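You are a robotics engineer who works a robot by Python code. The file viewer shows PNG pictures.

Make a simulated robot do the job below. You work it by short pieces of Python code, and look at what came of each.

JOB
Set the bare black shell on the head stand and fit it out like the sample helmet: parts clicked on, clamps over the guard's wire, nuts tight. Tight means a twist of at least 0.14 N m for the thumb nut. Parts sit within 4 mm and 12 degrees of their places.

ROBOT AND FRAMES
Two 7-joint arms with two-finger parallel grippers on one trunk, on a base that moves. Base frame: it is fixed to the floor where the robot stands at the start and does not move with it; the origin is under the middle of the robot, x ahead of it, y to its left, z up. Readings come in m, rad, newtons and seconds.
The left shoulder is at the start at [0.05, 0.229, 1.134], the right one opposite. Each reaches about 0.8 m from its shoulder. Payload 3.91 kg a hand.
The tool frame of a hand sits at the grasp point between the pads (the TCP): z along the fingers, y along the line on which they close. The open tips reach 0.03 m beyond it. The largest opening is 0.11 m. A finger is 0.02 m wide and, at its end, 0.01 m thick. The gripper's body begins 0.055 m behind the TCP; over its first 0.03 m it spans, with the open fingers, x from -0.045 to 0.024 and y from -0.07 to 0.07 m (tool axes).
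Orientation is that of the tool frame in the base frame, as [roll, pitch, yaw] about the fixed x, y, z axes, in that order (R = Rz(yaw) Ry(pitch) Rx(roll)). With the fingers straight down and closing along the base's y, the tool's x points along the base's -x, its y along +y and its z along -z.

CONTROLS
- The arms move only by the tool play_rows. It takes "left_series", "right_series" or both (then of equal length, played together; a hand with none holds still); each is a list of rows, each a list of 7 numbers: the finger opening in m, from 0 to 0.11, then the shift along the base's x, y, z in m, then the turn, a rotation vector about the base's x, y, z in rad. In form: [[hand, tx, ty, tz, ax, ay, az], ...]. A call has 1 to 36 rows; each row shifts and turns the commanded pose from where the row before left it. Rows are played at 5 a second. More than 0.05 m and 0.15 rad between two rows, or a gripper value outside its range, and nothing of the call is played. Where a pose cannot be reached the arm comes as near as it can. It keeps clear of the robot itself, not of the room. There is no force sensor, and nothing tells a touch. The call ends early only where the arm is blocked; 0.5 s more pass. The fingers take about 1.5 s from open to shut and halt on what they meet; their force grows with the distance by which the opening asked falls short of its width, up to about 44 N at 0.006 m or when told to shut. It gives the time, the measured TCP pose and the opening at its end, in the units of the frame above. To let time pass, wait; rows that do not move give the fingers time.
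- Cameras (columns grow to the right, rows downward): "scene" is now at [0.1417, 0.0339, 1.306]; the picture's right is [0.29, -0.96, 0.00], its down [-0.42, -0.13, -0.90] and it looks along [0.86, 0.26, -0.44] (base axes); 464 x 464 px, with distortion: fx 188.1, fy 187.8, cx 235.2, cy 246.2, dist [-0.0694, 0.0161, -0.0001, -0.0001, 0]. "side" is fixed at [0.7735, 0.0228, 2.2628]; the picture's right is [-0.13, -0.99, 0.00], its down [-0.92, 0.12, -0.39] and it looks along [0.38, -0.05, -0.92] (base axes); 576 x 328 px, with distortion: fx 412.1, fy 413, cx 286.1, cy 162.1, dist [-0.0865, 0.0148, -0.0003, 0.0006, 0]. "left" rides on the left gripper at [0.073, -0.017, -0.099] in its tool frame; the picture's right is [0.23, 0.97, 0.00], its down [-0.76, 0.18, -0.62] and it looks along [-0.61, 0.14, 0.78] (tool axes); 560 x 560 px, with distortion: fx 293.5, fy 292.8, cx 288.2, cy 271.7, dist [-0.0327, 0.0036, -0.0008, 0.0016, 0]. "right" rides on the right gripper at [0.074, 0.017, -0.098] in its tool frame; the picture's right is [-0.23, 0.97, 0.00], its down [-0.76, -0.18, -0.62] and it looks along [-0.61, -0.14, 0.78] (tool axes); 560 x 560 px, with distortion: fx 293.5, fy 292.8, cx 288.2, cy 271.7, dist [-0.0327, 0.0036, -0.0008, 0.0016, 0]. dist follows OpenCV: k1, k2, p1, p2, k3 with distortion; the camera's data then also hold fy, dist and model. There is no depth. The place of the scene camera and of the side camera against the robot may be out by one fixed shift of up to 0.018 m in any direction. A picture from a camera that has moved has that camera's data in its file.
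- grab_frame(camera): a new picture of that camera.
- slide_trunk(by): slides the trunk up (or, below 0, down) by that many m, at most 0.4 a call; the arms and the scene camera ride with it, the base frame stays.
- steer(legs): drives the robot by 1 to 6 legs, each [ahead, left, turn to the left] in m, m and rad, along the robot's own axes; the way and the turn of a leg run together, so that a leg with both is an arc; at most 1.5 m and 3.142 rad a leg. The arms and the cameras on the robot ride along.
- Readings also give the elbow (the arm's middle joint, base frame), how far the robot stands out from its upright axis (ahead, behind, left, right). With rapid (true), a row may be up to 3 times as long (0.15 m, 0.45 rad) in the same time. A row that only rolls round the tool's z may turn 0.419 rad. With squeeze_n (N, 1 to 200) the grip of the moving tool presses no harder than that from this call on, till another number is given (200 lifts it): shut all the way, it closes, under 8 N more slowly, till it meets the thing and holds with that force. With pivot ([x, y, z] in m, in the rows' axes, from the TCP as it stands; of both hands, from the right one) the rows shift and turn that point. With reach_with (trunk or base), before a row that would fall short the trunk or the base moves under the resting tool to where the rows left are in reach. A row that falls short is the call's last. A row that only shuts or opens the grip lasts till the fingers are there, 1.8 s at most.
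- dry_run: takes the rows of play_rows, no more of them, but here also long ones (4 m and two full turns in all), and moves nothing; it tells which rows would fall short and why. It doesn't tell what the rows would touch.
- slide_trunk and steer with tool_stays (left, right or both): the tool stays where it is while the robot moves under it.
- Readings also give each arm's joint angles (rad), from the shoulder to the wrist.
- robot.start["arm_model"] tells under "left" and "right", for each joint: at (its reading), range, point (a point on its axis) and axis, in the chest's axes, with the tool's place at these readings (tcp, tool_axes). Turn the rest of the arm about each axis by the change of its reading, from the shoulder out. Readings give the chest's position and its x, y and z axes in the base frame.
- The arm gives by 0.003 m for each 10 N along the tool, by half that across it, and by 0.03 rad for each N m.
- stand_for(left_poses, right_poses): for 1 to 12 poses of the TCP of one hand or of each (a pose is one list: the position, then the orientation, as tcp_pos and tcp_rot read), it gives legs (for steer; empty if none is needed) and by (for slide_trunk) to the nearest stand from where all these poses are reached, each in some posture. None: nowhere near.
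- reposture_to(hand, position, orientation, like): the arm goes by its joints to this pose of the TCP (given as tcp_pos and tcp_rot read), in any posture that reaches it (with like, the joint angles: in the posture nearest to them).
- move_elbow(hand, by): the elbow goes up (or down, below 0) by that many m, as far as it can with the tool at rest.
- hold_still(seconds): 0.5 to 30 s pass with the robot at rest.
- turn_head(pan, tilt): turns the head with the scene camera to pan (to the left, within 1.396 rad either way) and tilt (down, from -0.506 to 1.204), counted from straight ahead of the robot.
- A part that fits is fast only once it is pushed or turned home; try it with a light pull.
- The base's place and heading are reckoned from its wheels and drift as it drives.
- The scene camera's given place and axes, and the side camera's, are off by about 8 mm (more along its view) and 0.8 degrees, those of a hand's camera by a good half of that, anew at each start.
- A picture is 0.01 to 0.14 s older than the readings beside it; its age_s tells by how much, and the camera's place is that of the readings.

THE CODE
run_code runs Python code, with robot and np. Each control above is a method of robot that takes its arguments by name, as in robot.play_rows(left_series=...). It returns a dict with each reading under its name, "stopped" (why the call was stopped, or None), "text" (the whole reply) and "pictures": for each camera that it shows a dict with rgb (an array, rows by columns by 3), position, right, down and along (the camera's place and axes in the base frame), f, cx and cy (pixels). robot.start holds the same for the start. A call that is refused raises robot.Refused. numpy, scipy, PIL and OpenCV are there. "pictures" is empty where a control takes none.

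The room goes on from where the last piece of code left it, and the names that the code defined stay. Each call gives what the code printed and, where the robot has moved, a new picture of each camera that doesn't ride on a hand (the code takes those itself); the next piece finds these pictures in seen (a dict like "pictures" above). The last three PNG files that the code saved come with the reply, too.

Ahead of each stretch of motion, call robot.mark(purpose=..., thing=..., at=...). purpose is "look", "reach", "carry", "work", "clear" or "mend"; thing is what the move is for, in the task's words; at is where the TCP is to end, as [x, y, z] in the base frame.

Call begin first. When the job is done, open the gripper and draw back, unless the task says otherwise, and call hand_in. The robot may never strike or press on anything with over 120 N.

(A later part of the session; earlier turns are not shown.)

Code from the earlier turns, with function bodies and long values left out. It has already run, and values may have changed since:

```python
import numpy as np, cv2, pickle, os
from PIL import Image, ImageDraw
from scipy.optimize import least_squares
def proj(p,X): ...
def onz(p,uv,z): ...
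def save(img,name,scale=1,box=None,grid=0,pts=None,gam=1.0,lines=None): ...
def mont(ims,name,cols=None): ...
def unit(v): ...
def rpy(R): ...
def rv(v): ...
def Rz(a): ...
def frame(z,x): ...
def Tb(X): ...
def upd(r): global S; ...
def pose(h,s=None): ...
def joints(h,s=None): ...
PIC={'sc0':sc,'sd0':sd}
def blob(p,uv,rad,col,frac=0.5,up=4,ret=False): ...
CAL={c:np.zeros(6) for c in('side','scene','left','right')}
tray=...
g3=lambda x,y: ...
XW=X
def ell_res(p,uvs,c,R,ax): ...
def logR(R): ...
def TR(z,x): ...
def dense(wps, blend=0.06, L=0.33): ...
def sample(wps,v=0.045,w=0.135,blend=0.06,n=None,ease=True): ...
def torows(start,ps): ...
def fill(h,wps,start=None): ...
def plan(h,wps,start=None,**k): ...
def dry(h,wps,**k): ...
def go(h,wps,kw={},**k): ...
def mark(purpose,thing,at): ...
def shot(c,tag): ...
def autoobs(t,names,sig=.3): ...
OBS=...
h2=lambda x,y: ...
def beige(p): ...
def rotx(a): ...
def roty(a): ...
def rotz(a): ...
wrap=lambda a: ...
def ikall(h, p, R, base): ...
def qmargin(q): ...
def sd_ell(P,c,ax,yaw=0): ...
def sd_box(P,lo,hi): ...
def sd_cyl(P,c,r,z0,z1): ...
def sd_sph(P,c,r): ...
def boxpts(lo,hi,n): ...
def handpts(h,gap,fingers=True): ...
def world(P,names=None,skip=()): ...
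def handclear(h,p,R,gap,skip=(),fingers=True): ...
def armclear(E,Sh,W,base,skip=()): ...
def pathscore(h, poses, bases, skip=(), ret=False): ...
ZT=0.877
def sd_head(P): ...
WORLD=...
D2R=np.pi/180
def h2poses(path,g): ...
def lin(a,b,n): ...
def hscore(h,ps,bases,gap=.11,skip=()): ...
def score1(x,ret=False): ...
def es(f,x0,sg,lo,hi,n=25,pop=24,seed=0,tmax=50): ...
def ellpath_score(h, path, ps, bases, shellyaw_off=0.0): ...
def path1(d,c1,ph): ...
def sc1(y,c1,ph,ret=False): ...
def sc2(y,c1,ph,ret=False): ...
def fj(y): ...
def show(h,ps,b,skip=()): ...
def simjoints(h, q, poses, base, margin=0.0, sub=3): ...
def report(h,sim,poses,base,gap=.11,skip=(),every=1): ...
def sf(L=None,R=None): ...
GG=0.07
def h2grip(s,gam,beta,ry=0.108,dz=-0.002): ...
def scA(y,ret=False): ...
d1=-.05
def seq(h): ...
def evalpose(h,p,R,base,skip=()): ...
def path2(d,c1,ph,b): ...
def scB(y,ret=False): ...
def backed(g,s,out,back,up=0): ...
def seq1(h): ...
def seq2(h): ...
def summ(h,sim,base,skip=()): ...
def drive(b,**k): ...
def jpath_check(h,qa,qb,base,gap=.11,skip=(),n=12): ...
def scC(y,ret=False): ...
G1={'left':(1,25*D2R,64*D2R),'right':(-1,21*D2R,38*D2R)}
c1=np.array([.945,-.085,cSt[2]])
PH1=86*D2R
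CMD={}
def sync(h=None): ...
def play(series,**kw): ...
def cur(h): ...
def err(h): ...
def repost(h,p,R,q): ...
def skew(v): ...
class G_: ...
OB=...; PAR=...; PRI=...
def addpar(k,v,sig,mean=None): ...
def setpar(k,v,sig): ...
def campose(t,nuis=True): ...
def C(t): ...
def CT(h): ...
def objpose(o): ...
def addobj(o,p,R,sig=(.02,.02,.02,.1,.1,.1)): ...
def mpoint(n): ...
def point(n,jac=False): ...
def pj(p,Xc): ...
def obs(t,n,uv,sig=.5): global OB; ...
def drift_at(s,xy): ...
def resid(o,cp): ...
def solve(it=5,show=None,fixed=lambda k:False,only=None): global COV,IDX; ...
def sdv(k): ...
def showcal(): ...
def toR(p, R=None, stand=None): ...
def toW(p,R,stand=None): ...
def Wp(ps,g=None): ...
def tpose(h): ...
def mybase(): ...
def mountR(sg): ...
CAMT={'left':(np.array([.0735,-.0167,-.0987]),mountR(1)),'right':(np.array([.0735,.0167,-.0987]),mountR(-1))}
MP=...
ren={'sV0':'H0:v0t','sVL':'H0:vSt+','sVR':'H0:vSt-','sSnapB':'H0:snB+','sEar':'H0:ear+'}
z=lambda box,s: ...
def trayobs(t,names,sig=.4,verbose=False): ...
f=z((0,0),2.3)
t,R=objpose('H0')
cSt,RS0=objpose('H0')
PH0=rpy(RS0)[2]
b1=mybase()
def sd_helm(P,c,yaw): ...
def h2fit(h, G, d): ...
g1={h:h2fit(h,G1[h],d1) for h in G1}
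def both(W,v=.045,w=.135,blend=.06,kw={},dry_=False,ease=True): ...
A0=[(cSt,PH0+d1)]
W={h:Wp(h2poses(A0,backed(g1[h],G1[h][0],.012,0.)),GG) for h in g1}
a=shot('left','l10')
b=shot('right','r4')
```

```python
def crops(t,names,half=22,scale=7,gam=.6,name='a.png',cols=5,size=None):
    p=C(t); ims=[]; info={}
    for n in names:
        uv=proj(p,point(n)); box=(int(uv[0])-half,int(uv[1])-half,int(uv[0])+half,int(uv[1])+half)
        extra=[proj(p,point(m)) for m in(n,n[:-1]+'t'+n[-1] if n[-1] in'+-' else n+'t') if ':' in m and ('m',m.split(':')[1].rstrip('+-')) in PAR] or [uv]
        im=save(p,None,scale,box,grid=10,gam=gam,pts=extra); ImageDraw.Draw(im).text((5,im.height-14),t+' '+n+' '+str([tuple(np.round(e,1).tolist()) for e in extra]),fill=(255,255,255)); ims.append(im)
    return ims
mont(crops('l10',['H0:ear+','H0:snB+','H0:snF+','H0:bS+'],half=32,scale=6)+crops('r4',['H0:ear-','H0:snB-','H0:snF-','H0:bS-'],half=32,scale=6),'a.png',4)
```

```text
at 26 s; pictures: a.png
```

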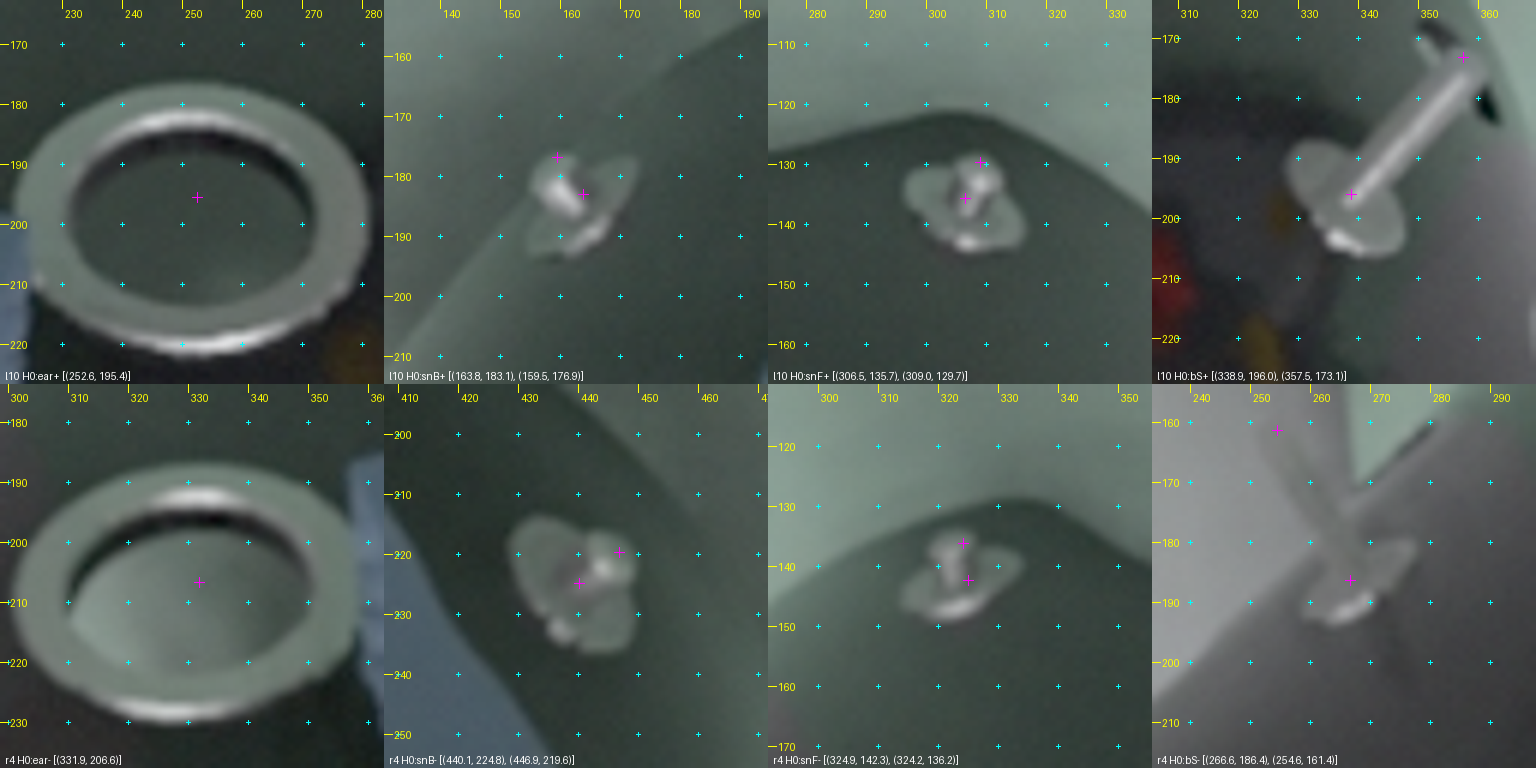

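```python
for n,uv in{'ear+':(251.7,198.6),'snB+':(163.5,184.8),'snBt+':(158.8,180),'snF+':(306.3,136.8),'snFt+':(308.8,131.8),'bS+':(337.8,196.6),'bSt+':(358,174.5)}.items(): obs('l10','H0:'+n,uv,.6)
for n,uv in{'ear-':(331,208),'snB-':(439.2,225),'snBt-':(445,220.5),'snF-':(323.8,142.8),'snFt-':(322.3,136.8),'bS-':(267.6,186.4),'bSt-':(253,161.5)}.items(): obs('r4','H0:'+n,uv,.6)
obs('l10','N1',blob(PIC['l10'],(464,41),17,'yellow'),1.)
solve(4,show=['l9','l10','r3','r4']); showcal(); t,R=objpose('H0'); print(t,np.degrees(rpy(R)))
cSt=t; PH0=rpy(R)[2]; A0=[(cSt,PH0+d1)]
SQ=0.005
W={h:Wp(h2poses(A0,backed(g1[h],G1[h][0],-SQ,0.)),GG) for h in g1}
both(W,v=.006)
ax=Rz(PH0+d1)[:,1]
for h in W: print(h,'give along the grip axis mm',round(1000*Tb(pose(h)[0]-CMD[h][0])@ax,1))
a=shot('left','l11'); b=shot('right','r5')
mont([save(a,None,1.4,(0,0,560,400),gam=.7),save(b,None,1.4,(0,0,560,400),gam=.7)],'a.png')
```

```text
l9 13 rms 0.35 worst T:+- [0.6 0.3] | nuis [-0.4 -0.  -0.6] [ 0.03 -0.03 -0.02]
r3 13 rms 0.59 worst H0:bS- [ 1.7 -0.9] | nuis [-0.2  0.   0.1] [ 0.   -0.02 -0.02]
l10 8 rms 0.38 worst N1 [0.3 0.5] | nuis [ 0.2 -0.6  0.1] [ 0.01 -0.01  0.07]
r4 7 rms 0.21 worst H0:ear- [-0.3 -0.2] | nuis [ 0.3 -0.  -0.1] [0.   0.03 0.03]
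side [-10.6  -0.6  -4.6] [-0.25  0.18 -0.17] sd [5.9 6.  3.7] [0.26 0.24 0.2 ]
scene [-7.   1.4 -8.5] [ 0.71 -0.59 -0.1 ] sd [2.2 2.5 1.8] [0.21 0.2  0.18]
left [-1.9 -1.5  0.5] [-0.18 -0.53  0.09] sd [0.5 0.6 1.2] [0.15 0.15 0.15]
right [-0.7  5.7 -6.5] [-0.35  0.05 -0.09] sd [0.6 0.7 1.1] [0.18 0.16 0.16]
[ 1.2484 -0.0769  0.9974] [ 0.0486  0.1656 21.3909]
left at [1.2007 0.039  1.0192] meas-cmd mm [ 1.1  4.5 -1.1] deg [ 0.36  0.15 -0.05] gap 0.0703 q [ 1.73  0.16 -1.83  0.73  1.91 -0.93 -0.97] elb [0.82 0.19 1.18] cz 1.1361
right at [ 1.2695 -0.2105  1.0079] meas-cmd mm [ 1.  -5.3  0.7] deg [-0.56 -0.05 -0.33] gap 0.0704 q [ 1.47  0.52 -1.41  0.85  1.82 -0.71 -1.79] elb [ 0.88 -0.43  1.11] cz 1.1361
left give along the grip axis mm 3.9
right give along the grip axis mm -5.4
at 27 s; pictures: scene, side, a.png
```

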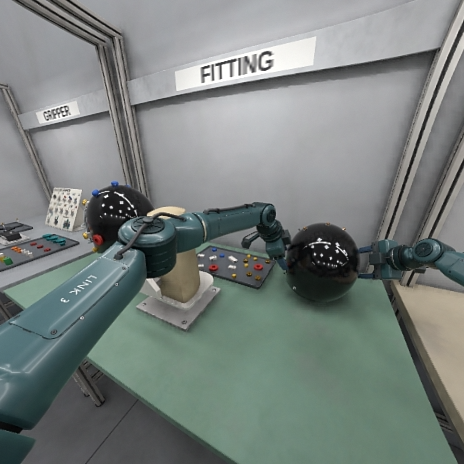

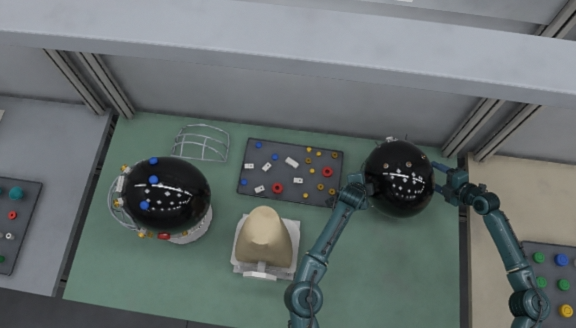

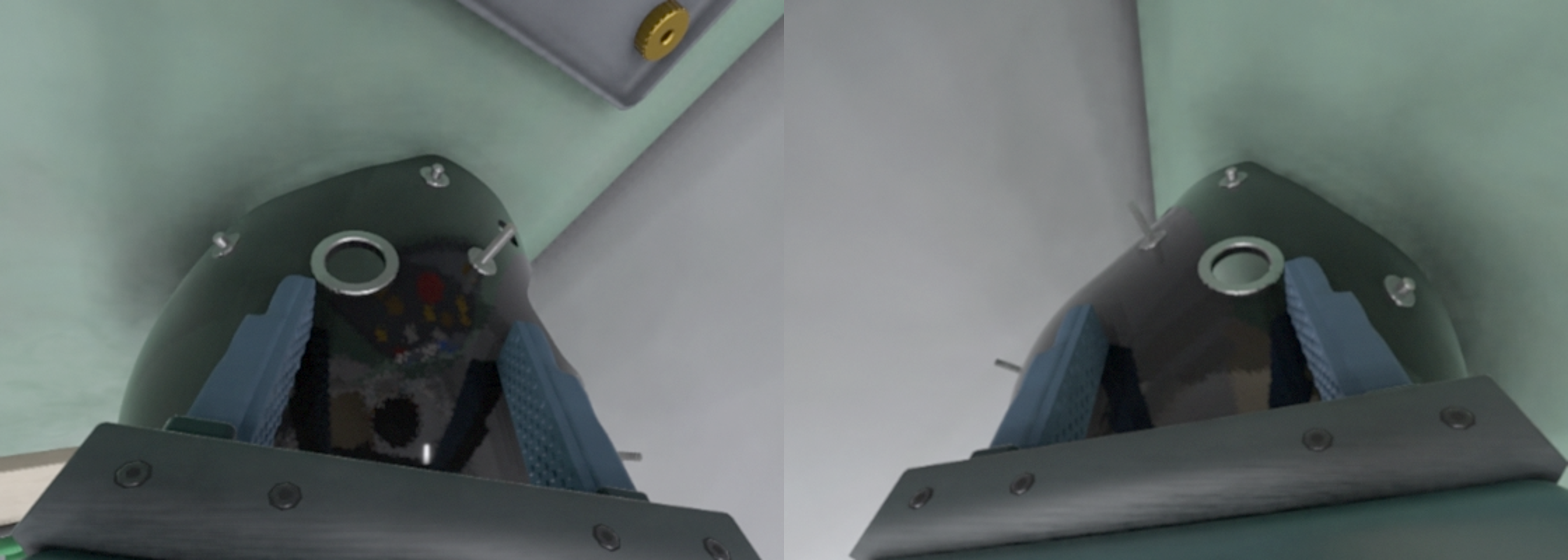

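```python
gq={h:backed(g1[h],G1[h][0],-SQ,0.) for h in g1}
def carry(path,gq,**k):
    # path: fine list of (centre,grip yaw); both hands rigid with it
    ser={h:torows(cur(h),[(p,R,GG) for p,R,_ in Wp(h2poses(path,gq[h]))]) for h in gq}
    mx=max(np.linalg.norm(r[1:4]) for v in ser.values() for r in v); mw=max(np.linalg.norm(r[4:]) for v in ser.values() for r in v)
    if k.pop('dry',False): print(len(path),round(mx,3),round(mw,3),robot.dry_run(**{h+'_series':ser[h] for h in ser})['text']); return
    r=play(ser,**k)
    for h in gq: err(h)
    ax=Rz(path[-1][1])[:,1]; print('give',[round(1000*Tb(pose(h)[0]-CMD[h][0])@ax,1) for h in gq]); return r
def smooth(n): t=np.linspace(0,1,n+1)[1:]; return t-np.sin(2*np.pi*t)/(2*np.pi)*.8
up=np.array([0,0,1.]); cL=cSt+np.array([-.01,0,.025])
mark('carry','bare black shell',toR(h2poses([(c1,PH1+d1)],gq['right'])[0][0]))
carry([(cSt+(cL-cSt)*t,PH0+d1) for t in smooth(4)],gq)
a2=shot('left','l12'); b2_=shot('right','r6')
mont([save(a2,None,1.4,(0,0,560,400),gam=.7),save(b2_,None,1.4,(0,0,560,400),gam=.7)],'a.png')
PTH=[(cL+(c1+up*.02-cL)*t,PH0+d1+(PH1-PH0)*t) for t in smooth(24)]
carry(PTH,gq,dry=True)
for h in gq:
    ps=h2poses(PTH,gq[h]); sim=simjoints(h,joints(h),ps,b1); print(h,summ(h,sim,b1))
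```

```text
left at [1.1913 0.035  1.0452] meas-cmd mm [ 1.7  0.5 -0.1] deg [0.31 0.15 0.3 ] gap 0.07 q [ 1.79  0.2  -1.82  0.82  1.89 -0.95 -0.9 ] elb [0.82 0.21 1.2 ] cz 1.1361
right at [ 1.259  -0.2085  1.0328] meas-cmd mm [ 0.5 -3.4  0.6] deg [-0.49 -0.14 -0.07] gap 0.0702 q [ 1.52  0.56 -1.42  0.94  1.78 -0.73 -1.71] elb [ 0.87 -0.44  1.13] cz 1.1361
give [np.float64(-0.1), np.float64(-3.4)]
24 0.03 0.084 every row is in reach
left margin 0.31 (j2) err 0.000 0.00 clear 0.070 self 0.015
right margin 0.47 (j7) err 0.000 0.00 clear 0.151 self 0.093
at 28 s; pictures: scene, side, a.png
```

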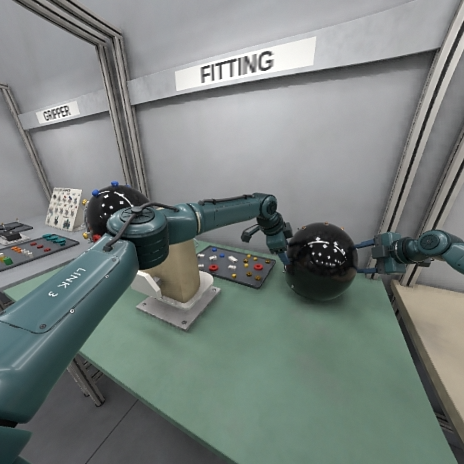

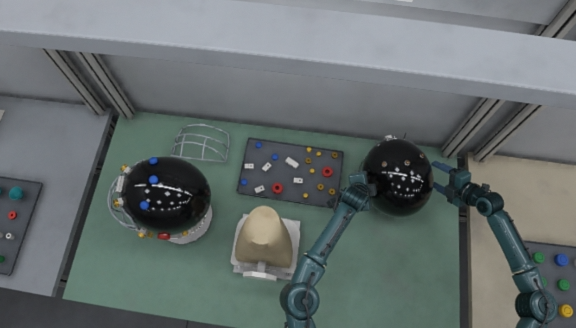

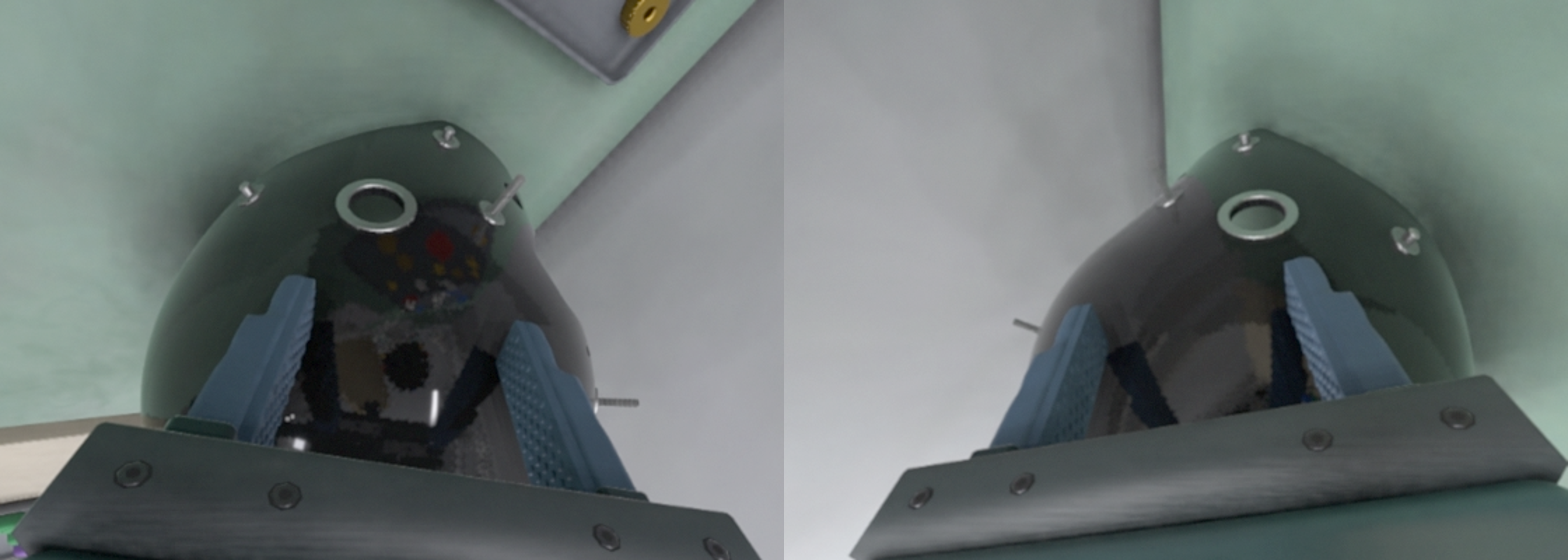

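```python
shot('side','sd3'); shot('scene','sc6')
mont(crops('l12',['H0:ear+','H0:snB+','H0:snF+','H0:bS+'],half=32,scale=6)+crops('r6',['H0:ear-','H0:snB-','H0:snF-','H0:bS-'],half=32,scale=6),'a.png',4)
mont([save(PIC[t],None,7,(345,125,450,230),grid=10,gam=.55) for t in('sd2','sd3')],'b.png')
```

```text
at 28 s; pictures: a.png, b.png
```

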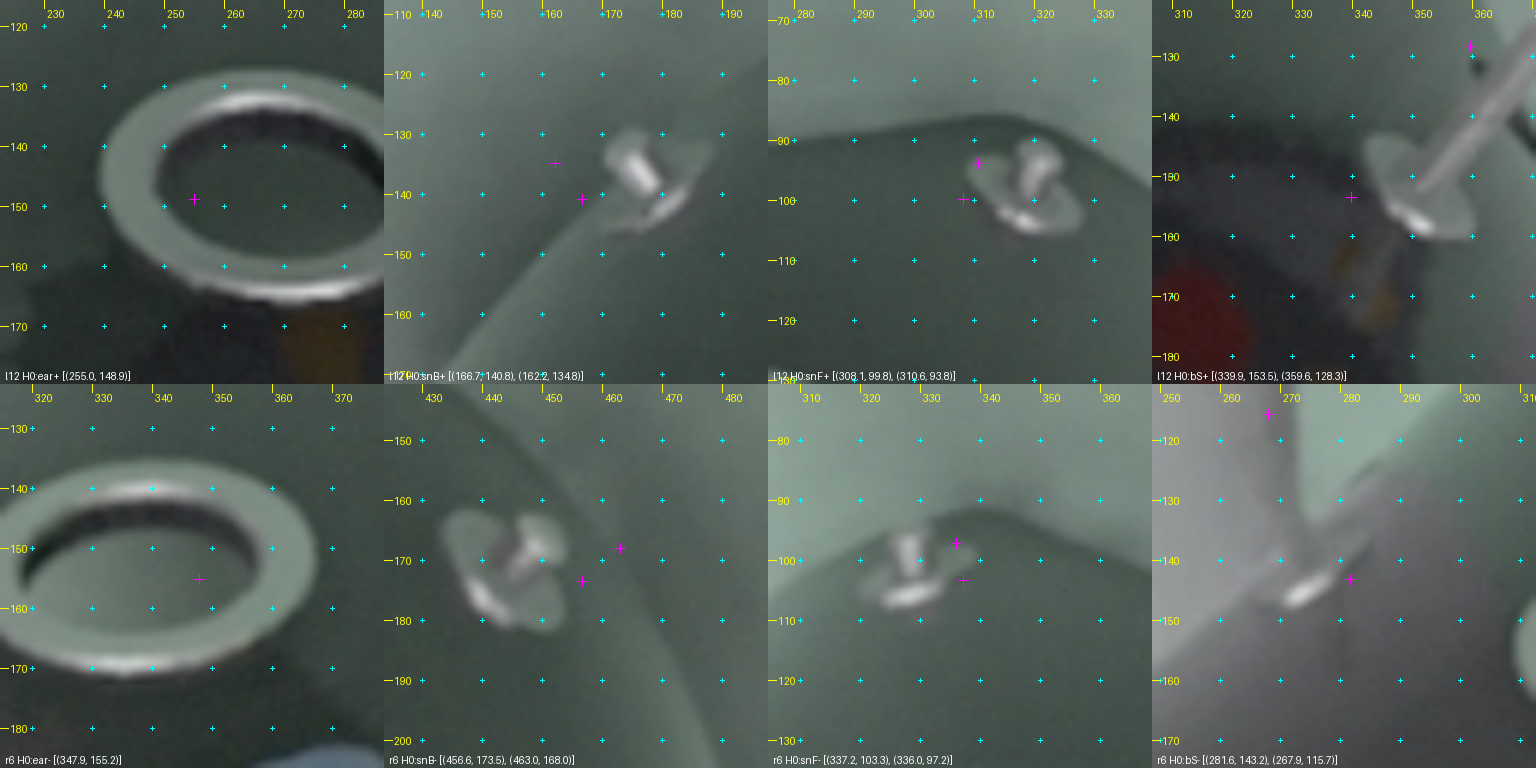

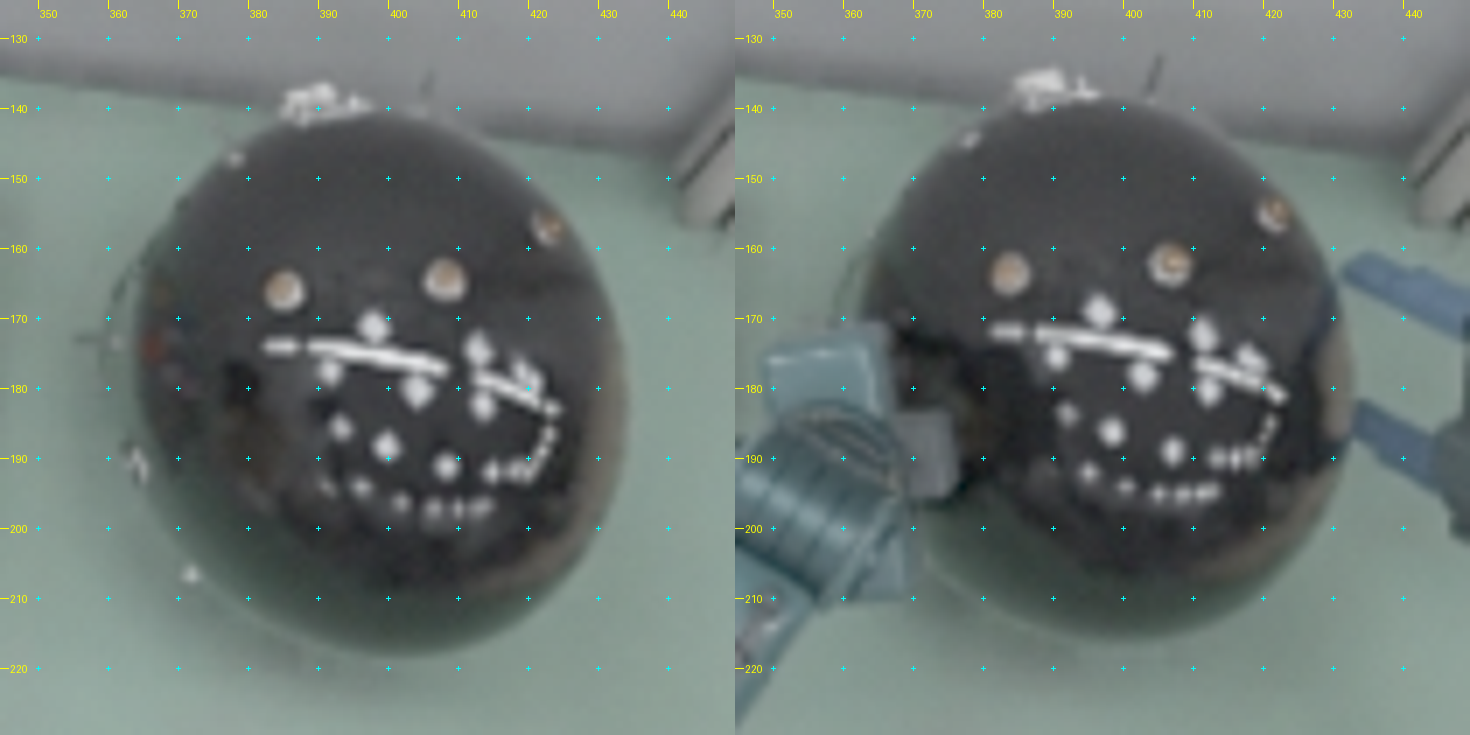

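```python
t,R=objpose('H0'); addobj('H1',t+[.006,.004,0],R,(.02,.02,.02,.03,.03,.1))
for n,uv in{'ear+':(268.5,146.3),'snB+':(179.3,139),'snBt+':(174.3,133.2),'snF+':(318.4,99),'snFt+':(320.8,93.6),'bS+':(351,151.6)}.items(): obs('l12','H1:'+n,uv,.6)
for n,uv in{'ear-':(338.3,153),'snB-':(443.5,172),'snBt-':(450,166.3),'snF-':(329.4,102.7),'snFt-':(328.3,96.8),'bS-':(275,142)}.items(): obs('r6','H1:'+n,uv,.7)
for n,uv in{'v0t':(406.9,161.9),'vSt+':(383.8,163.6),'vSt-':(421.8,155)}.items(): obs('sd3','H1:'+n,uv,.6)
solve(4,show=['l12','r6','sd3']); cSt,R=objpose('H1'); PH0=rpy(R)[2]; print(cSt,np.degrees(rpy(R)))
GG=0.11; GAPS=.11
def h2grip(s,gam,beta,ry=0.102,dz=-0.003):
    Rb=rv([0,beta,0]); R=Rb@frame([np.cos(gam),-s*np.sin(gam),0],[np.sin(gam),s*np.cos(gam),0])
    return np.array([0,s*ry,dz])-R@np.array([-.01,0,.03]),R
b1=mybase()
def scD(y,ret=False):
    gl,gr,bl,gl2,gr2,br2,u2,v2,t2,cu,cv,ph,cz2=y; c1=np.array([cu,cv,cSt[2]]); o=[]; b2=np.array([u2,v2,t2,cz2]); X=70*D2R
    for P,d,G,b in((path2(.03,c1,ph,b2),.03,((gl2,br2-X),(gr2,br2)),b2),(path1(0,c1,ph),0,((gl,bl),(gr,bl-X)),b1)):
        for h,s,(g,be) in(('left',1,G[0]),('right',-1,G[1])):
            o.append(ellpath_score(h,P,h2poses(P,h2grip(s,g,be)),b,-d))
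            if o[-1]<0 and not ret: return o[-1]
    return o if ret else min(o)+0.05*sum(o)
y0=np.r_[np.array([25,21,74,21,22,78])*D2R,.472,-.06,-.27,.945,-.085,87*D2R,1.134]
sg=np.r_[.15,.05,.06,.05,.1,.08,.02,.04,.06,.02,.03,.06,.02]
lo=np.r_[.33,.33,1.1,.33,.33,1.1,.42,-.12,-.55,.89,-.19,1.3,1.05]; hi=np.r_[1.5,1.2,1.6,1.2,1.5,1.6,.51,.3,0,1.1,.0,2.0,1.28]
v,yD=es(scD,y0,sg,lo,hi,n=50,pop=24,tmax=120); print(v,np.degrees(yD[:6]).round(0),yD[6:11],np.degrees(yD[11]),yD[12],np.round(scD(yD,True),2))
```

```text
l12 6 rms 0.26 worst H1:snBt+ [ 0.3 -0.3] | nuis [-0.1 -0.3 -0.1] [ 0.03 -0.01  0.02]
r6 6 rms 0.33 worst H1:ear- [-0.3  0.5] | nuis [ 0.   0.1 -0.2] [ 0.    0.02 -0.01]
sd3 3 rms 0.24 worst H1:vSt- [ 0.3 -0.3] | nuis  
[ 1.255  -0.0729  0.9979] [-0.129   0.1706 21.1036]
0.3918351250236686 [29. 23. 67. 21. 23. 92.] [ 0.4609 -0.0987 -0.3421  0.9503 -0.0991] 84.54344244252043 1.179857924904221 [0.33 0.32 0.32 0.45]
at 28 s; pictures: none, as the robot has not moved
```

```python
G1={'left':(1,29*D2R,69*D2R),'right':(-1,24*D2R,0*D2R)}; G2={'left':(1,22*D2R,18*D2R),'right':(-1,23*D2R,90*D2R)}
d1=0.;d2=.03; c1=np.array([.952,-.10,cSt[2]]); PH1=85*D2R; b2=np.array([.461,-.099,-.342,1.18])
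def h2fit(h,G,d,dz):
    def f(x):
        p,R=h2grip(*G,ry=x[0],dz=dz); P=p+np.array([[-.01,GG/2,.03],[-.01,-GG/2,.03]])@R.T; return sd_helm(P,np.zeros(3),-d)*1000
    x=least_squares(f,[.102]).x; g=h2grip(*G,ry=x[0],dz=dz); print(h,x,f(x),(g[0]+np.array([[-.01,GG/2,.03],[-.01,-GG/2,.03]])@g[1].T).round(3).tolist()); return g
g1={'left':h2fit('left',G1['left'],d1,-.006),'right':h2fit('right',G1['right'],d1,-.006)}
A0=[(cSt,PH0+d1)]; SQ=.010; gq={h:backed(g1[h],G1[h][0],-SQ,0.) for h in g1}
cL=cSt+np.array([-.005,0,.025]); PTH=[(cL+(c1+up*.02-cL)*t,PH0+d1+(PH1-PH0)*t) for t in smooth(24)]
W={}
for h in g1:
    p,R=tpose(h); s=G1[h][0]; ax=Rz(PH0)[:,1]*s
    pre=h2poses(A0,backed(g1[h],s,.014,0.))[0]; W[h]=[toR(p+ax*.014,R)+(.075,),toR(*pre)+(GG,)]
    ps=[toW(p,R) for p,R,g in plan(h,W[h],blend=.015)[1]]; gs=[g for p,R,g in plan(h,W[h],blend=.015)[1]]
    print(h,'shell clearance on the way',[round(float((sd_helm(p+handpts(h,g)[:,:3]@R.T,cSt,PH0)-handpts(h,g)[:,3]).min()),3) for (p,R),g in zip(ps,gs)])
    ps+=h2poses(A0,gq[h])+h2poses(PTH,gq[h]); sim=simjoints(h,joints(h),ps,b1); report(h,sim,ps,b1,GG,every=5)
```

```text
left [0.1022] [-0.3608  0.3613] [[0.051, 0.102, 0.014], [-0.051, 0.102, -0.026]]
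right [0.1041] [-0.3804  0.3918] [[0.0, -0.104, -0.061], [0.0, -0.104, 0.049]]
left shell clearance on the way [0.012, 0.012, 0.013]
l 0 [1.19 0.05 1.04] q [ 1.77  0.24 -1.81  0.85  1.9  -0.94 -0.91] m2 0.64 e 0.000 0.00 elb [0.81 0.22 1.19] arm 0.063 self 0.065 table 0.103
l 5 [1.19 0.03 1.04] q [ 1.75  0.17 -1.78  0.75  1.95 -0.97 -0.89] m2 0.57 e 0.000 0.00 elb [0.82 0.2  1.19] arm 0.075 self 0.058 table 0.107
l 10 [1.13 0.02 1.04] q [ 1.91  0.32 -1.96  1.26  1.76 -0.83 -0.31] m3 0.60 e 0.000 0.00 elb [0.8  0.24 1.23] arm 0.075 self 0.071 table 0.107
l 15 [ 1.   -0.02  1.03] q [ 2.2   0.29 -2.11  1.85  1.43 -0.94  0.75] m3 0.46 e 0.000 0.00 elb [0.76 0.23 1.3 ] arm 0.119 self 0.062 table 0.105
l 20 [ 0.89 -0.07  1.03] q [ 2.33  0.05 -1.98  2.05  1.55 -1.23  1.44] m2 0.45 e 0.000 0.00 elb [0.75 0.15 1.34] arm 0.167 self 0.032 table 0.103
l 25 [ 0.84 -0.09  1.03] q [ 2.37 -0.09 -1.9   2.05  1.7  -1.34  1.67] m2 0.31 e 0.000 0.00 elb [0.75 0.11 1.35] arm 0.200 self 0.015 table 0.103
l 27 [ 0.84 -0.1   1.03] q [ 2.37 -0.11 -1.89  2.05  1.72 -1.35  1.7 ] m2 0.30 e 0.000 0.00 elb [0.75 0.1  1.35] arm 0.205 self 0.013 table 0.102
right shell clearance on the way [0.009, 0.008, 0.009, 0.01, 0.011, 0.012, 0.013]
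r 0 [ 1.27 -0.21  1.03] q [ 1.48  0.57 -1.38  0.91  1.82 -0.71 -1.8 ] m4 0.87 e 0.000 0.00 elb [ 0.87 -0.44  1.12] arm 0.177 self 0.095 table 0.081
r 5 [ 1.28 -0.21  0.99] q [ 1.03  0.42 -0.69  0.79  2.21 -0.53 -2.97] m7 0.03 e 0.000 0.00 elb [ 0.85 -0.41  1.  ] arm 0.062 self 0.079 table 0.048
r 10 [ 1.26 -0.19  1.02] q [ 0.95  0.38 -0.5   0.94  1.92 -0.57 -2.81] m7 0.19 e 0.000 0.00 elb [ 0.85 -0.4   0.98] arm 0.042 self 0.075 table 0.070
r 15 [ 1.23 -0.19  1.02] q [ 0.94  0.4  -0.46  0.94  2.02 -0.81 -2.9 ] m7 0.10 e 0.000 0.00 elb [ 0.84 -0.41  0.98] arm 0.040 self 0.077 table 0.069
r 20 [ 1.16 -0.17  1.01] q [ 0.95  0.41 -0.47  0.91  2.14 -1.21 -2.97] m7 0.03 e 0.000 0.00 elb [ 0.84 -0.41  0.98] arm 0.043 self 0.079 table 0.067
r 25 [ 1.1  -0.15  1.01] q [ 0.94  0.39 -0.52  0.95  2.2  -1.48 -2.98] m7 0.03 e 0.000 0.00 elb [ 0.84 -0.4   0.98] arm 0.040 self 0.076 table 0.066
r 30 [ 1.07 -0.13  1.01] q [ 0.93  0.38 -0.54  0.99  2.23 -1.56 -2.97] m7 0.04 e 0.000 0.00 elb [ 0.84 -0.4   0.98] arm 0.036 self 0.074 table 0.065
r 31 [ 1.06 -0.13  1.01] q [ 0.93  0.38 -0.54  0.99  2.23 -1.56 -2.97] m7 0.04 e 0.000 0.00 elb [ 0.84 -0.4   0.97] arm 0.036 self 0.074 table 0.065
at 28 s; pictures: none, as the robot has not moved
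```

```python
for br_,bl_ in((0,69),(8,74)):
    gg=h2grip(-1,24*D2R,br_*D2R,ry=.094); show('right',h2poses(A0+PTH[5::6],gg),b1)
    gl=h2grip(1,29*D2R,bl_*D2R,ry=.092); show('left',h2poses(A0+PTH[5::6],gl),b1)
    ps=h2poses(A0+PTH,gg); q,E,Sh,W_,d=ikall('right',*ps[0],b1)
    for br in(0,1):
        for j in(28,30,32,34,36):
            if qmargin(q[br,j]).min()<0: continue
            sim=simjoints('right',q[br,j],ps,b1); print(br,j,q[br,j].round(2),E[j].round(2),summ('right',sim,b1))
```

```text
r 0 +.........++++++++......+#####+..... | ..+++++####+++################+..... |  d0.57 [ 1.4  0.5 -1.8  0.8 -2.3 -0.5  2.3] table 0.048
r 1 ........+++++++++++......+####+..... | ..+++++###+++++###############+..... |  d0.56 [ 1.   0.5 -0.8  0.9 -0.8  0.6  0.2] table 0.072
r 2 +.......+++++++++.........++##+..... | ...+++#####+++################+..... |  d0.56 [ 1.   0.5 -0.8  0.9 -0.7  1.   0.1] table 0.070
r 3 .........++++++++..........++#+..... | .........++++++###############+..... |  d0.56 [ 1.1  0.5 -0.9  1.  -0.6  1.4  0. ] table 0.069
r 4 ...........++++++...........+#+..... | ...........+++++##############+..... |  d0.55 [ 1.4  0.6 -1.7  1.   0.1  1.4 -0.3] table 0.068
l 0 ........++++++++++++++++++++++++.... | .............+++++++++++++++++++.... |  d0.60 [ 1.3 -0.2 -0.   0.6  0.3 -1.4 -1.2] table 0.085
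l 1 ..........+++######++#########++.... | .............++####++#########++.... |  d0.54 [ 1.8  0.3 -1.8  1.1  1.7 -0.9 -0.5] table 0.110
l 2 ..................+++++#########++.. | ...................++++#########++.. |  d0.40 [ 1.9  0.4 -1.7  1.8  1.2 -1.3  0.7] table 0.108
l 3 .........................++#######++ | .........................++#######++ |  d0.35 [ 2.1  0.1 -1.8  2.1  1.5 -1.5  1.5] table 0.106
l 4 ..........................++####+++c | ..........................++####+++c |  d0.35 [ 2.1 -0.  -1.7  2.   1.5 -1.7  1.7] table 0.105
0 28 [ 0.94  0.3  -0.41  0.85  1.88 -0.58 -2.91] [ 0.85 -0.38  0.97] margin 0.04 (j7) err 0.000 0.00 clear 0.033 self 0.068
0 36 [ 1.31  0.54 -1.54  0.85 -2.67 -0.4   2.53] [ 0.87 -0.43  1.06] margin 0.00 (j5) err 0.000 0.00 clear 0.073 self 0.091
1 28 [ 0.94  0.3  -0.41  0.85 -1.26  0.58  0.23] [ 0.85 -0.38  0.97] margin 0.43 (j6) err 0.000 0.00 clear 0.033 self 0.068
1 30 [ 1.    0.39 -0.67  0.85 -0.93  0.48  0.13] [ 0.85 -0.4   0.99] margin 0.52 (j6) err 0.000 0.00 clear 0.052 self 0.076
1 32 [ 1.08  0.47 -0.95  0.85 -0.52  0.41 -0.06] [ 0.86 -0.42  1.01] margin 0.60 (j6) err 0.000 0.00 clear 0.073 self 0.083
1 34 [ 1.19  0.52 -1.24  0.85 -0.03  0.38 -0.33] [ 0.86 -0.43  1.04] margin 0.65 (j6) err 0.000 0.00 clear 0.073 self 0.088
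1 36 [ 1.31  0.54 -1.54  0.85  0.47  0.4  -0.61] [ 0.87 -0.43  1.06] margin 0.64 (j6) err 0.000 0.00 clear 0.073 self 0.091
r 0 .....++++############++..+####+..... | ....++++######################+..... |  d0.57 [ 1.   0.4 -0.7  0.9 -1.3  0.5  0.5] table 0.052
r 1 .....++++############++...+###+..... | ....++++######################+..... |  d0.56 [ 1.1  0.5 -0.8  1.  -1.1  0.6  0.5] table 0.076
r 2 ......++++++####+++++......++++..... | ....+++#######################+..... |  d0.56 [ 1.   0.5 -0.6  1.  -1.   1.1  0.3] table 0.074
r 3 ..........++++++++++........+++..... | ..........++++################+..... |  d0.56 [ 1.2  0.6 -1.1  1.  -0.6  1.3  0.1] table 0.072
r 4 ............++++++++........+++..... | ............+++###############+..... |  d0.55 [ 1.5  0.6 -1.7  1.  -0.1  1.3 -0.1] table 0.072
l 0 ccccccccccccccccccccccccccccccc..... | ccccccc.....cccccccccccccccccccc.... |  d0.61 [ 1.7 -0.2  2.5  0.3 -2.1 -1.1 -1.4] table 0.091
l 1 ..........+++#################++.... | .............++###############++.... |  d0.55 [ 1.8  0.3 -1.8  1.   1.9 -1.  -0.6] table 0.115
l 2 .................+++++#########+++.. | ..................++++#########+++.. |  d0.41 [ 1.8  0.4 -1.6  1.8  1.3 -1.3  0.6] table 0.113
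l 3 ........................++#########+ | ........................++#########+ |  d0.34 [ 2.   0.2 -1.7  2.1  1.4 -1.6  1.5] table 0.111
l 4 .........................++#######+c | .........................++#######+c |  d0.34 [ 2.1  0.  -1.7  2.1  1.5 -1.6  1.7] table 0.111
0 28 [ 0.97  0.31 -0.41  0.89  1.6  -0.64 -2.57] [ 0.85 -0.38  0.98] margin 0.19 (j7) err 0.000 0.00 clear 0.037 self 0.069
0 30 [ 1.03  0.41 -0.67  0.89  1.86 -0.53 -2.6 ] [ 0.85 -0.41  1.  ] margin 0.13 (j7) err 0.000 0.00 clear 0.056 self 0.078
0 32 [ 1.12  0.49 -0.95  0.89  2.19 -0.42 -2.71] [ 0.86 -0.42  1.02] margin 0.05 (j7) err 0.000 0.00 clear 0.081 self 0.086
0 34 [ 1.23  0.54 -1.24  0.89  2.64 -0.35 -2.94] [ 0.86 -0.43  1.05] margin 0.00 (j7) err 0.000 0.00 clear 0.094 self 0.091
1 28 [ 0.97  0.31 -0.41  0.89 -1.55  0.64  0.57] [ 0.85 -0.38  0.98] margin 0.38 (j6) err 0.000 0.00 clear 0.037 self 0.069
1 30 [ 1.03  0.41 -0.67  0.89 -1.28  0.53  0.54] [ 0.85 -0.41  1.  ] margin 0.48 (j6) err 0.000 0.00 clear 0.056 self 0.078
1 32 [ 1.12  0.49 -0.95  0.89 -0.95  0.42  0.43] [ 0.86 -0.42  1.02] margin 0.57 (j6) err 0.000 0.00 clear 0.081 self 0.086
1 34 [ 1.23  0.54 -1.24  0.89 -0.5   0.35  0.21] [ 0.86 -0.43  1.05] margin 0.65 (j6) err 0.000 0.00 clear 0.100 self 0.091
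1 36 [ 1.36  0.56 -1.54  0.89  0.05  0.32 -0.13] [ 0.87 -0.44  1.08] margin 0.69 (j6) err 0.000 0.00 clear 0.100 self 0.093
at 28 s; pictures: none, as the robot has not moved
```

```python
G1={'left':(1,29*D2R,70*D2R),'right':(-1,24*D2R,2*D2R)}
g1={'left':h2fit('left',G1['left'],d1,-.006),'right':h2fit('right',G1['right'],d1,-.006)}
gq={h:backed(g1[h],G1[h][0],-SQ,0.) for h in g1}
WORLD['shell']=lambda P:sd_helm(P,cSt,PH0)
pr=h2poses(A0,backed(g1['right'],-1,.03,0.02,.02))[0]; q,E,Sh,W_,d=ikall('right',*pr,b1); qR=q[1,34]; print(qR,E[34])
p,R=tpose('right'); qa=simjoints('right',joints('right'),[(p-Rz(PH0)[:,1]*.025,R)],b1)[0][0]
for o in jpath_check('right',qa,qR,b1,gap=.08,n=9): print(o)
del WORLD['shell']
ps=h2poses(A0+PTH,gq['right']); sim=simjoints('right',qR,ps,b1); print(summ('right',sim,b1),sim[-1][0])
for h in G2: show(h,h2poses(path2(d2,c1,PH1,b2),h2grip(*G2[h],ry=.092)),b2)
```

```text
left [0.1022] [-0.3556  0.3561] [[0.052, 0.102, 0.013], [-0.052, 0.102, -0.025]]
right [0.1041] [-0.3788  0.3901] [[-0.002, -0.104, -0.061], [0.002, -0.104, 0.049]]
[ 1.2041  0.6195 -1.1995  0.876  -0.2371  0.4402 -0.0961] [ 0.854  -0.4593  1.0485]
(0.019706853053593865, 'shell', np.float64(0.1451418026186706), array([ 1.27, -0.22,  1.03]))
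(0.055626223162938256, 'shell', np.float64(0.14282734487852006), array([ 1.3 , -0.25,  1.03]))
(0.06786616499014175, 'wall', np.float64(0.14163198072065092), array([ 1.32, -0.28,  1.03]))
(0.06100106517087722, 'wall', np.float64(0.14156135054737073), array([ 1.33, -0.29,  1.04]))
(0.0633760455964747, 'wall', np.float64(0.14260889731068727), array([ 1.33, -0.3 ,  1.05]))
(0.07319365948178702, 'wall', np.float64(0.13524779875422183), array([ 1.33, -0.29,  1.06]))
(0.06983658516218434, 'shell', np.float64(0.12646851624248795), array([ 1.32, -0.28,  1.06]))
(0.0561277892038842, 'shell', np.float64(0.11216790108264611), array([ 1.3 , -0.26,  1.04]))
(0.03214542528923406, 'shell', np.float64(0.09748072195087969), array([ 1.28, -0.24,  1.01]))
margin 0.64 (j6) err 0.000 0.00 clear 0.077 self 0.088 [ 1.2445  0.5846 -1.3344  1.0045 -0.2677  1.3644 -0.083 ]
l 0 ..............+++.............+..... | ..............++++############+..... |  d0.58 [ 1.5  0.7 -2.   0.8 -0.   1.5 -0.2] table 0.053
l 1 ...........++####+ccccc++....+++.... | ...........++####+ccccc++++#++++.... |  d0.49 [ 0.7  0.5 -0.1  1.4  1.7 -1.6 -2.4] table 0.124
l 2 .........+++++###+ccc+###+...+++.... | .........+++++###+ccc+########++.... |  d0.41 [ 1.9  1.2 -1.9  1.8 -0.4  0.5  0.6] head 0.151
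l 3 .........+++#####+ccc########++..... | .........+++#####+ccc#######.++..... |  d0.33 [ 0.8  0.3 -0.   2.1  1.  -1.5 -1.5] head 0.203
l 4 .............++++############++..... | .............++++######+++....+..... |  d0.31 [ 1.2  0.4 -0.4  2.2  0.7 -1.7 -0.9] head 0.281
r 0 ....................+++######++++c.. | ....................+++######++++c.. |  d0.41 [ 1.6 -0.1 -1.5  1.8  1.2 -1.6  1.6] table 0.110
r 1 ....................++#############+ | ....................++#############+ |  d0.37 [ 1.8  0.2 -1.5  2.   1.5 -1.4  1.1] table 0.181
r 2 ....................++##########++.. | ....................++#######++..... |  d0.39 [ 2.   0.5 -1.5  1.9  1.8 -1.3  0.5] table 0.251
r 3 ....................++########++.... | ..........................+++##+.... |  d0.45 [ 2.2  0.6 -1.7  1.6  2.2 -1.4 -0.2] table 0.322
r 4 .....................++++###++...... | .....................++++#####++.... |  d0.54 [ 2.4  0.4 -2.1  1.1 -0.5  1.6  2.2] table 0.392
at 28 s; pictures: none, as the robot has not moved
```

```python
print([onz(C('sd1'),uv,ZT) for uv in[(442,153),(448,157),(456,157),(125,117),(134,117)]])
WORLD['post']=lambda P:np.minimum(sd_box(P,[1.385,-.335,ZT],[1.44,-.275,2]),sd_box(P,[1.385,.87,ZT],[1.44,.94,2]))
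WORLD['shell']=lambda P:sd_helm(P,cSt,PH0)
pr=h2poses(A0,backed(g1['right'],-1,.015,0.06,.015))[0]; q,E,Sh,W_,d=ikall('right',*pr,b1); qR=q[1,34]
p,R=tpose('right'); pa=p-Rz(PH0)[:,1]*.02-Rz(PH0)[:,0]*.04; qa=simjoints('right',joints('right'),[(pa,R)],b1)[0][0]
ch=jpath_check('right',qa,qR,b1,gap=.11,n=9); print(min(ch,key=lambda o:o[0]),qR)
del WORLD['shell']
assert min(o[0] for o in ch)>.015
mark('mend','bare black shell',toR(h2poses(A0,gq['right'])[0][0]))
pl,Rl=tpose('left'); pre={h:h2poses(A0,backed(g1[h],G1[h][0],.012,0.))[0] for h in g1}
both({'right':[toR(p-Rz(PH0)[:,1]*.02,R)+(.08,),toR(pa,R)+(GG,)],'left':[toR(pl+Rz(PH0)[:,1]*.014,Rl)+(.08,),toR(*pre['left'])+(GG,)]},blend=.012)
def repost(h,p,R,q):
    P,Q=toR(p,R); r=upd(robot.reposture_to(hand=h,position=[float(x) for x in P],orientation=[float(x) for x in rpy(Q)],like=[float(x) for x in q]))
    CMD[h]=(P,Q)
    if r.get('stopped'): sync()
    err(h); return r
repost('right',*pr,qR)
go('right',Wp([pre['right']],GG),v=.03)
a=shot('left','l13'); b=shot('right','r7')
mont([save(a,None,1.4,(0,0,560,400),gam=.7,pts=[proj(C('l13'),point('H1:'+n+'+')) for n in('ear','snB','snF','bS')]),save(b,None,1.4,(0,0,560,400),gam=.7,pts=[proj(C('r7'),point('H1:'+n+'-')) for n in('ear','snB','snF','bS')])],'a.png')
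```

```text
[array([ 1.4233, -0.2697,  0.877 ]), array([ 1.41  , -0.2922,  0.877 ]), array([ 1.4142, -0.3226,  0.877 ]), array([1.4098, 0.9462, 0.877 ]), array([1.4144, 0.9107, 0.877 ])]
(0.02522403827428533, 'shell', np.float64(0.1656568777383604), array([ 1.23, -0.23,  1.03])) [ 1.1127  0.7551 -1.14    1.1146 -0.2889  0.3556 -0.0519]
right at [ 1.2271 -0.2391  1.0328] meas-cmd mm [-1.1 -1.1  0.6] deg [-0.23 -0.02 -0.37] gap 0.1097 q [ 1.5   0.74 -1.43  1.17  1.73 -0.7  -1.61] elb [ 0.85 -0.49  1.12] cz 1.1396
left at [1.2006 0.0483 1.0127] meas-cmd mm [ 1.2 -0.3  0.7] deg [ 0.03  0.15 -0.09] gap 0.1099 q [ 1.68  0.15 -1.78  0.63  2.02 -0.98 -1.04] elb [0.83 0.19 1.17] cz 1.1396
right at [ 1.2412 -0.2589  1.0101] meas-cmd mm [0.9 0.3 0.4] deg [-0.02 -0.08  0.12] gap 0.1097 q [ 1.1   0.76 -1.14  1.11 -0.26  0.36 -0.08] elb [ 0.83 -0.5   1.04] cz 1.14
right at [ 1.2805 -0.2139  0.9962] meas-cmd mm [-1.3  0.3  3.4] deg [ 0.02 -0.12  0.12] gap 0.1097 q [ 1.16  0.51 -1.13  0.78 -0.29  0.44 -0.14] elb [ 0.86 -0.43  1.03] cz 1.14
at 34 s; pictures: scene, side, a.png
```

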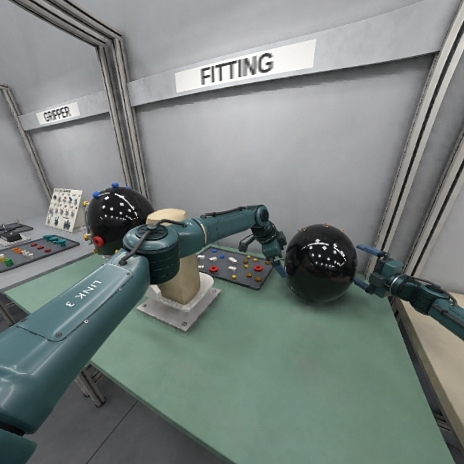

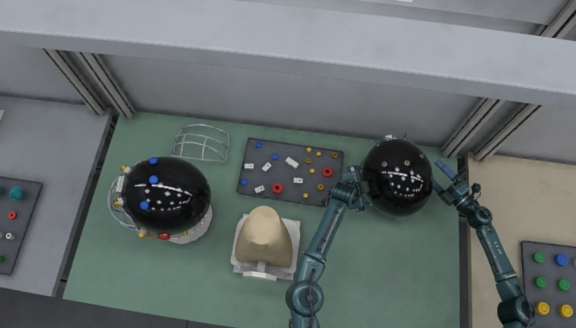

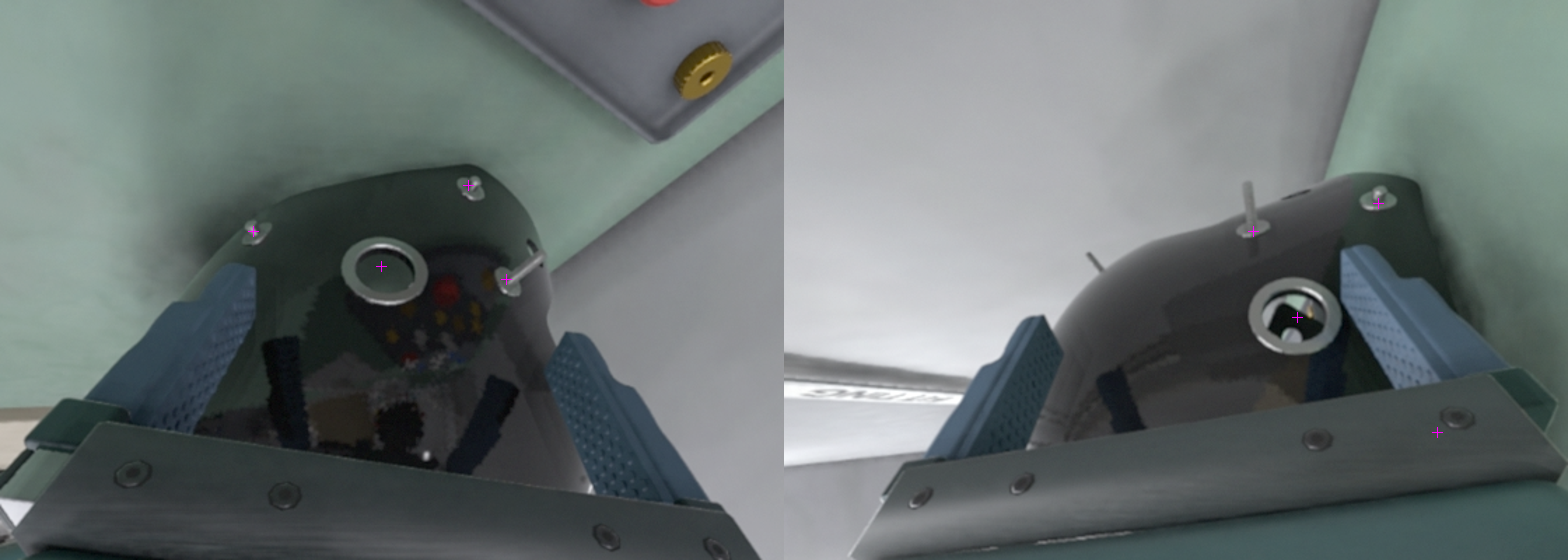

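```python
W={h:Wp(h2poses(A0,gq[h]),GG) for h in g1}
both(W,v=.007)
ax=Rz(PH0+d1)[:,1]
print('give',[round(1000*Tb(pose(h)[0]-CMD[h][0])@ax,1) for h in W])
a=shot('left','l14'); b=shot('right','r8')
mark('carry','bare black shell',toR(h2poses([(c1,PH1+d1)],gq['right'])[0][0]))
cL=cSt+np.array([-.003,0,.025])
carry([(cSt+(cL-cSt)*t,PH0+d1) for t in smooth(5)],gq)
a2=shot('left','l15'); b2_=shot('right','r9')
mont([save(x,None,1.3,(0,0,560,380),gam=.7) for x in(a,b,a2,b2_)],'a.png',2)
```

```text
left at [1.2075 0.0362 1.0139] meas-cmd mm [0.3 8.2 1.9] deg [1.02 0.48 0.23] gap 0.1099 q [ 1.67  0.07 -1.77  0.5   2.01 -1.02 -1.07] elb [0.83 0.17 1.17] cz 1.14
right at [ 1.2779 -0.2045  0.9918] meas-cmd mm [  3.9 -10.9  -1. ] deg [-1.61 -0.41 -1.53] gap 0.1097 q [ 1.15  0.52 -1.14  0.85 -0.3   0.35 -0.14] elb [ 0.86 -0.44  1.04] cz 1.14
give [np.float64(7.6), np.float64(-11.6)]
left at [1.2072 0.0363 1.037 ] meas-cmd mm [ 3.1  8.2 -0. ] deg [1.05 0.33 0.48] gap 0.1099 q [ 1.71  0.07 -1.75  0.5   2.   -1.05 -1.05] elb [0.83 0.17 1.18] cz 1.141
right at [ 1.2751 -0.2051  1.0121] meas-cmd mm [  4.1 -11.5  -5.7] deg [-2.13 -0.2  -1.65] gap 0.1098 q [ 1.2   0.57 -1.21  0.93 -0.31  0.3  -0.06] elb [ 0.86 -0.45  1.05] cz 1.141
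give [np.float64(6.6), np.float64(-12.2)]
at 36 s; pictures: scene, side, a.png
```

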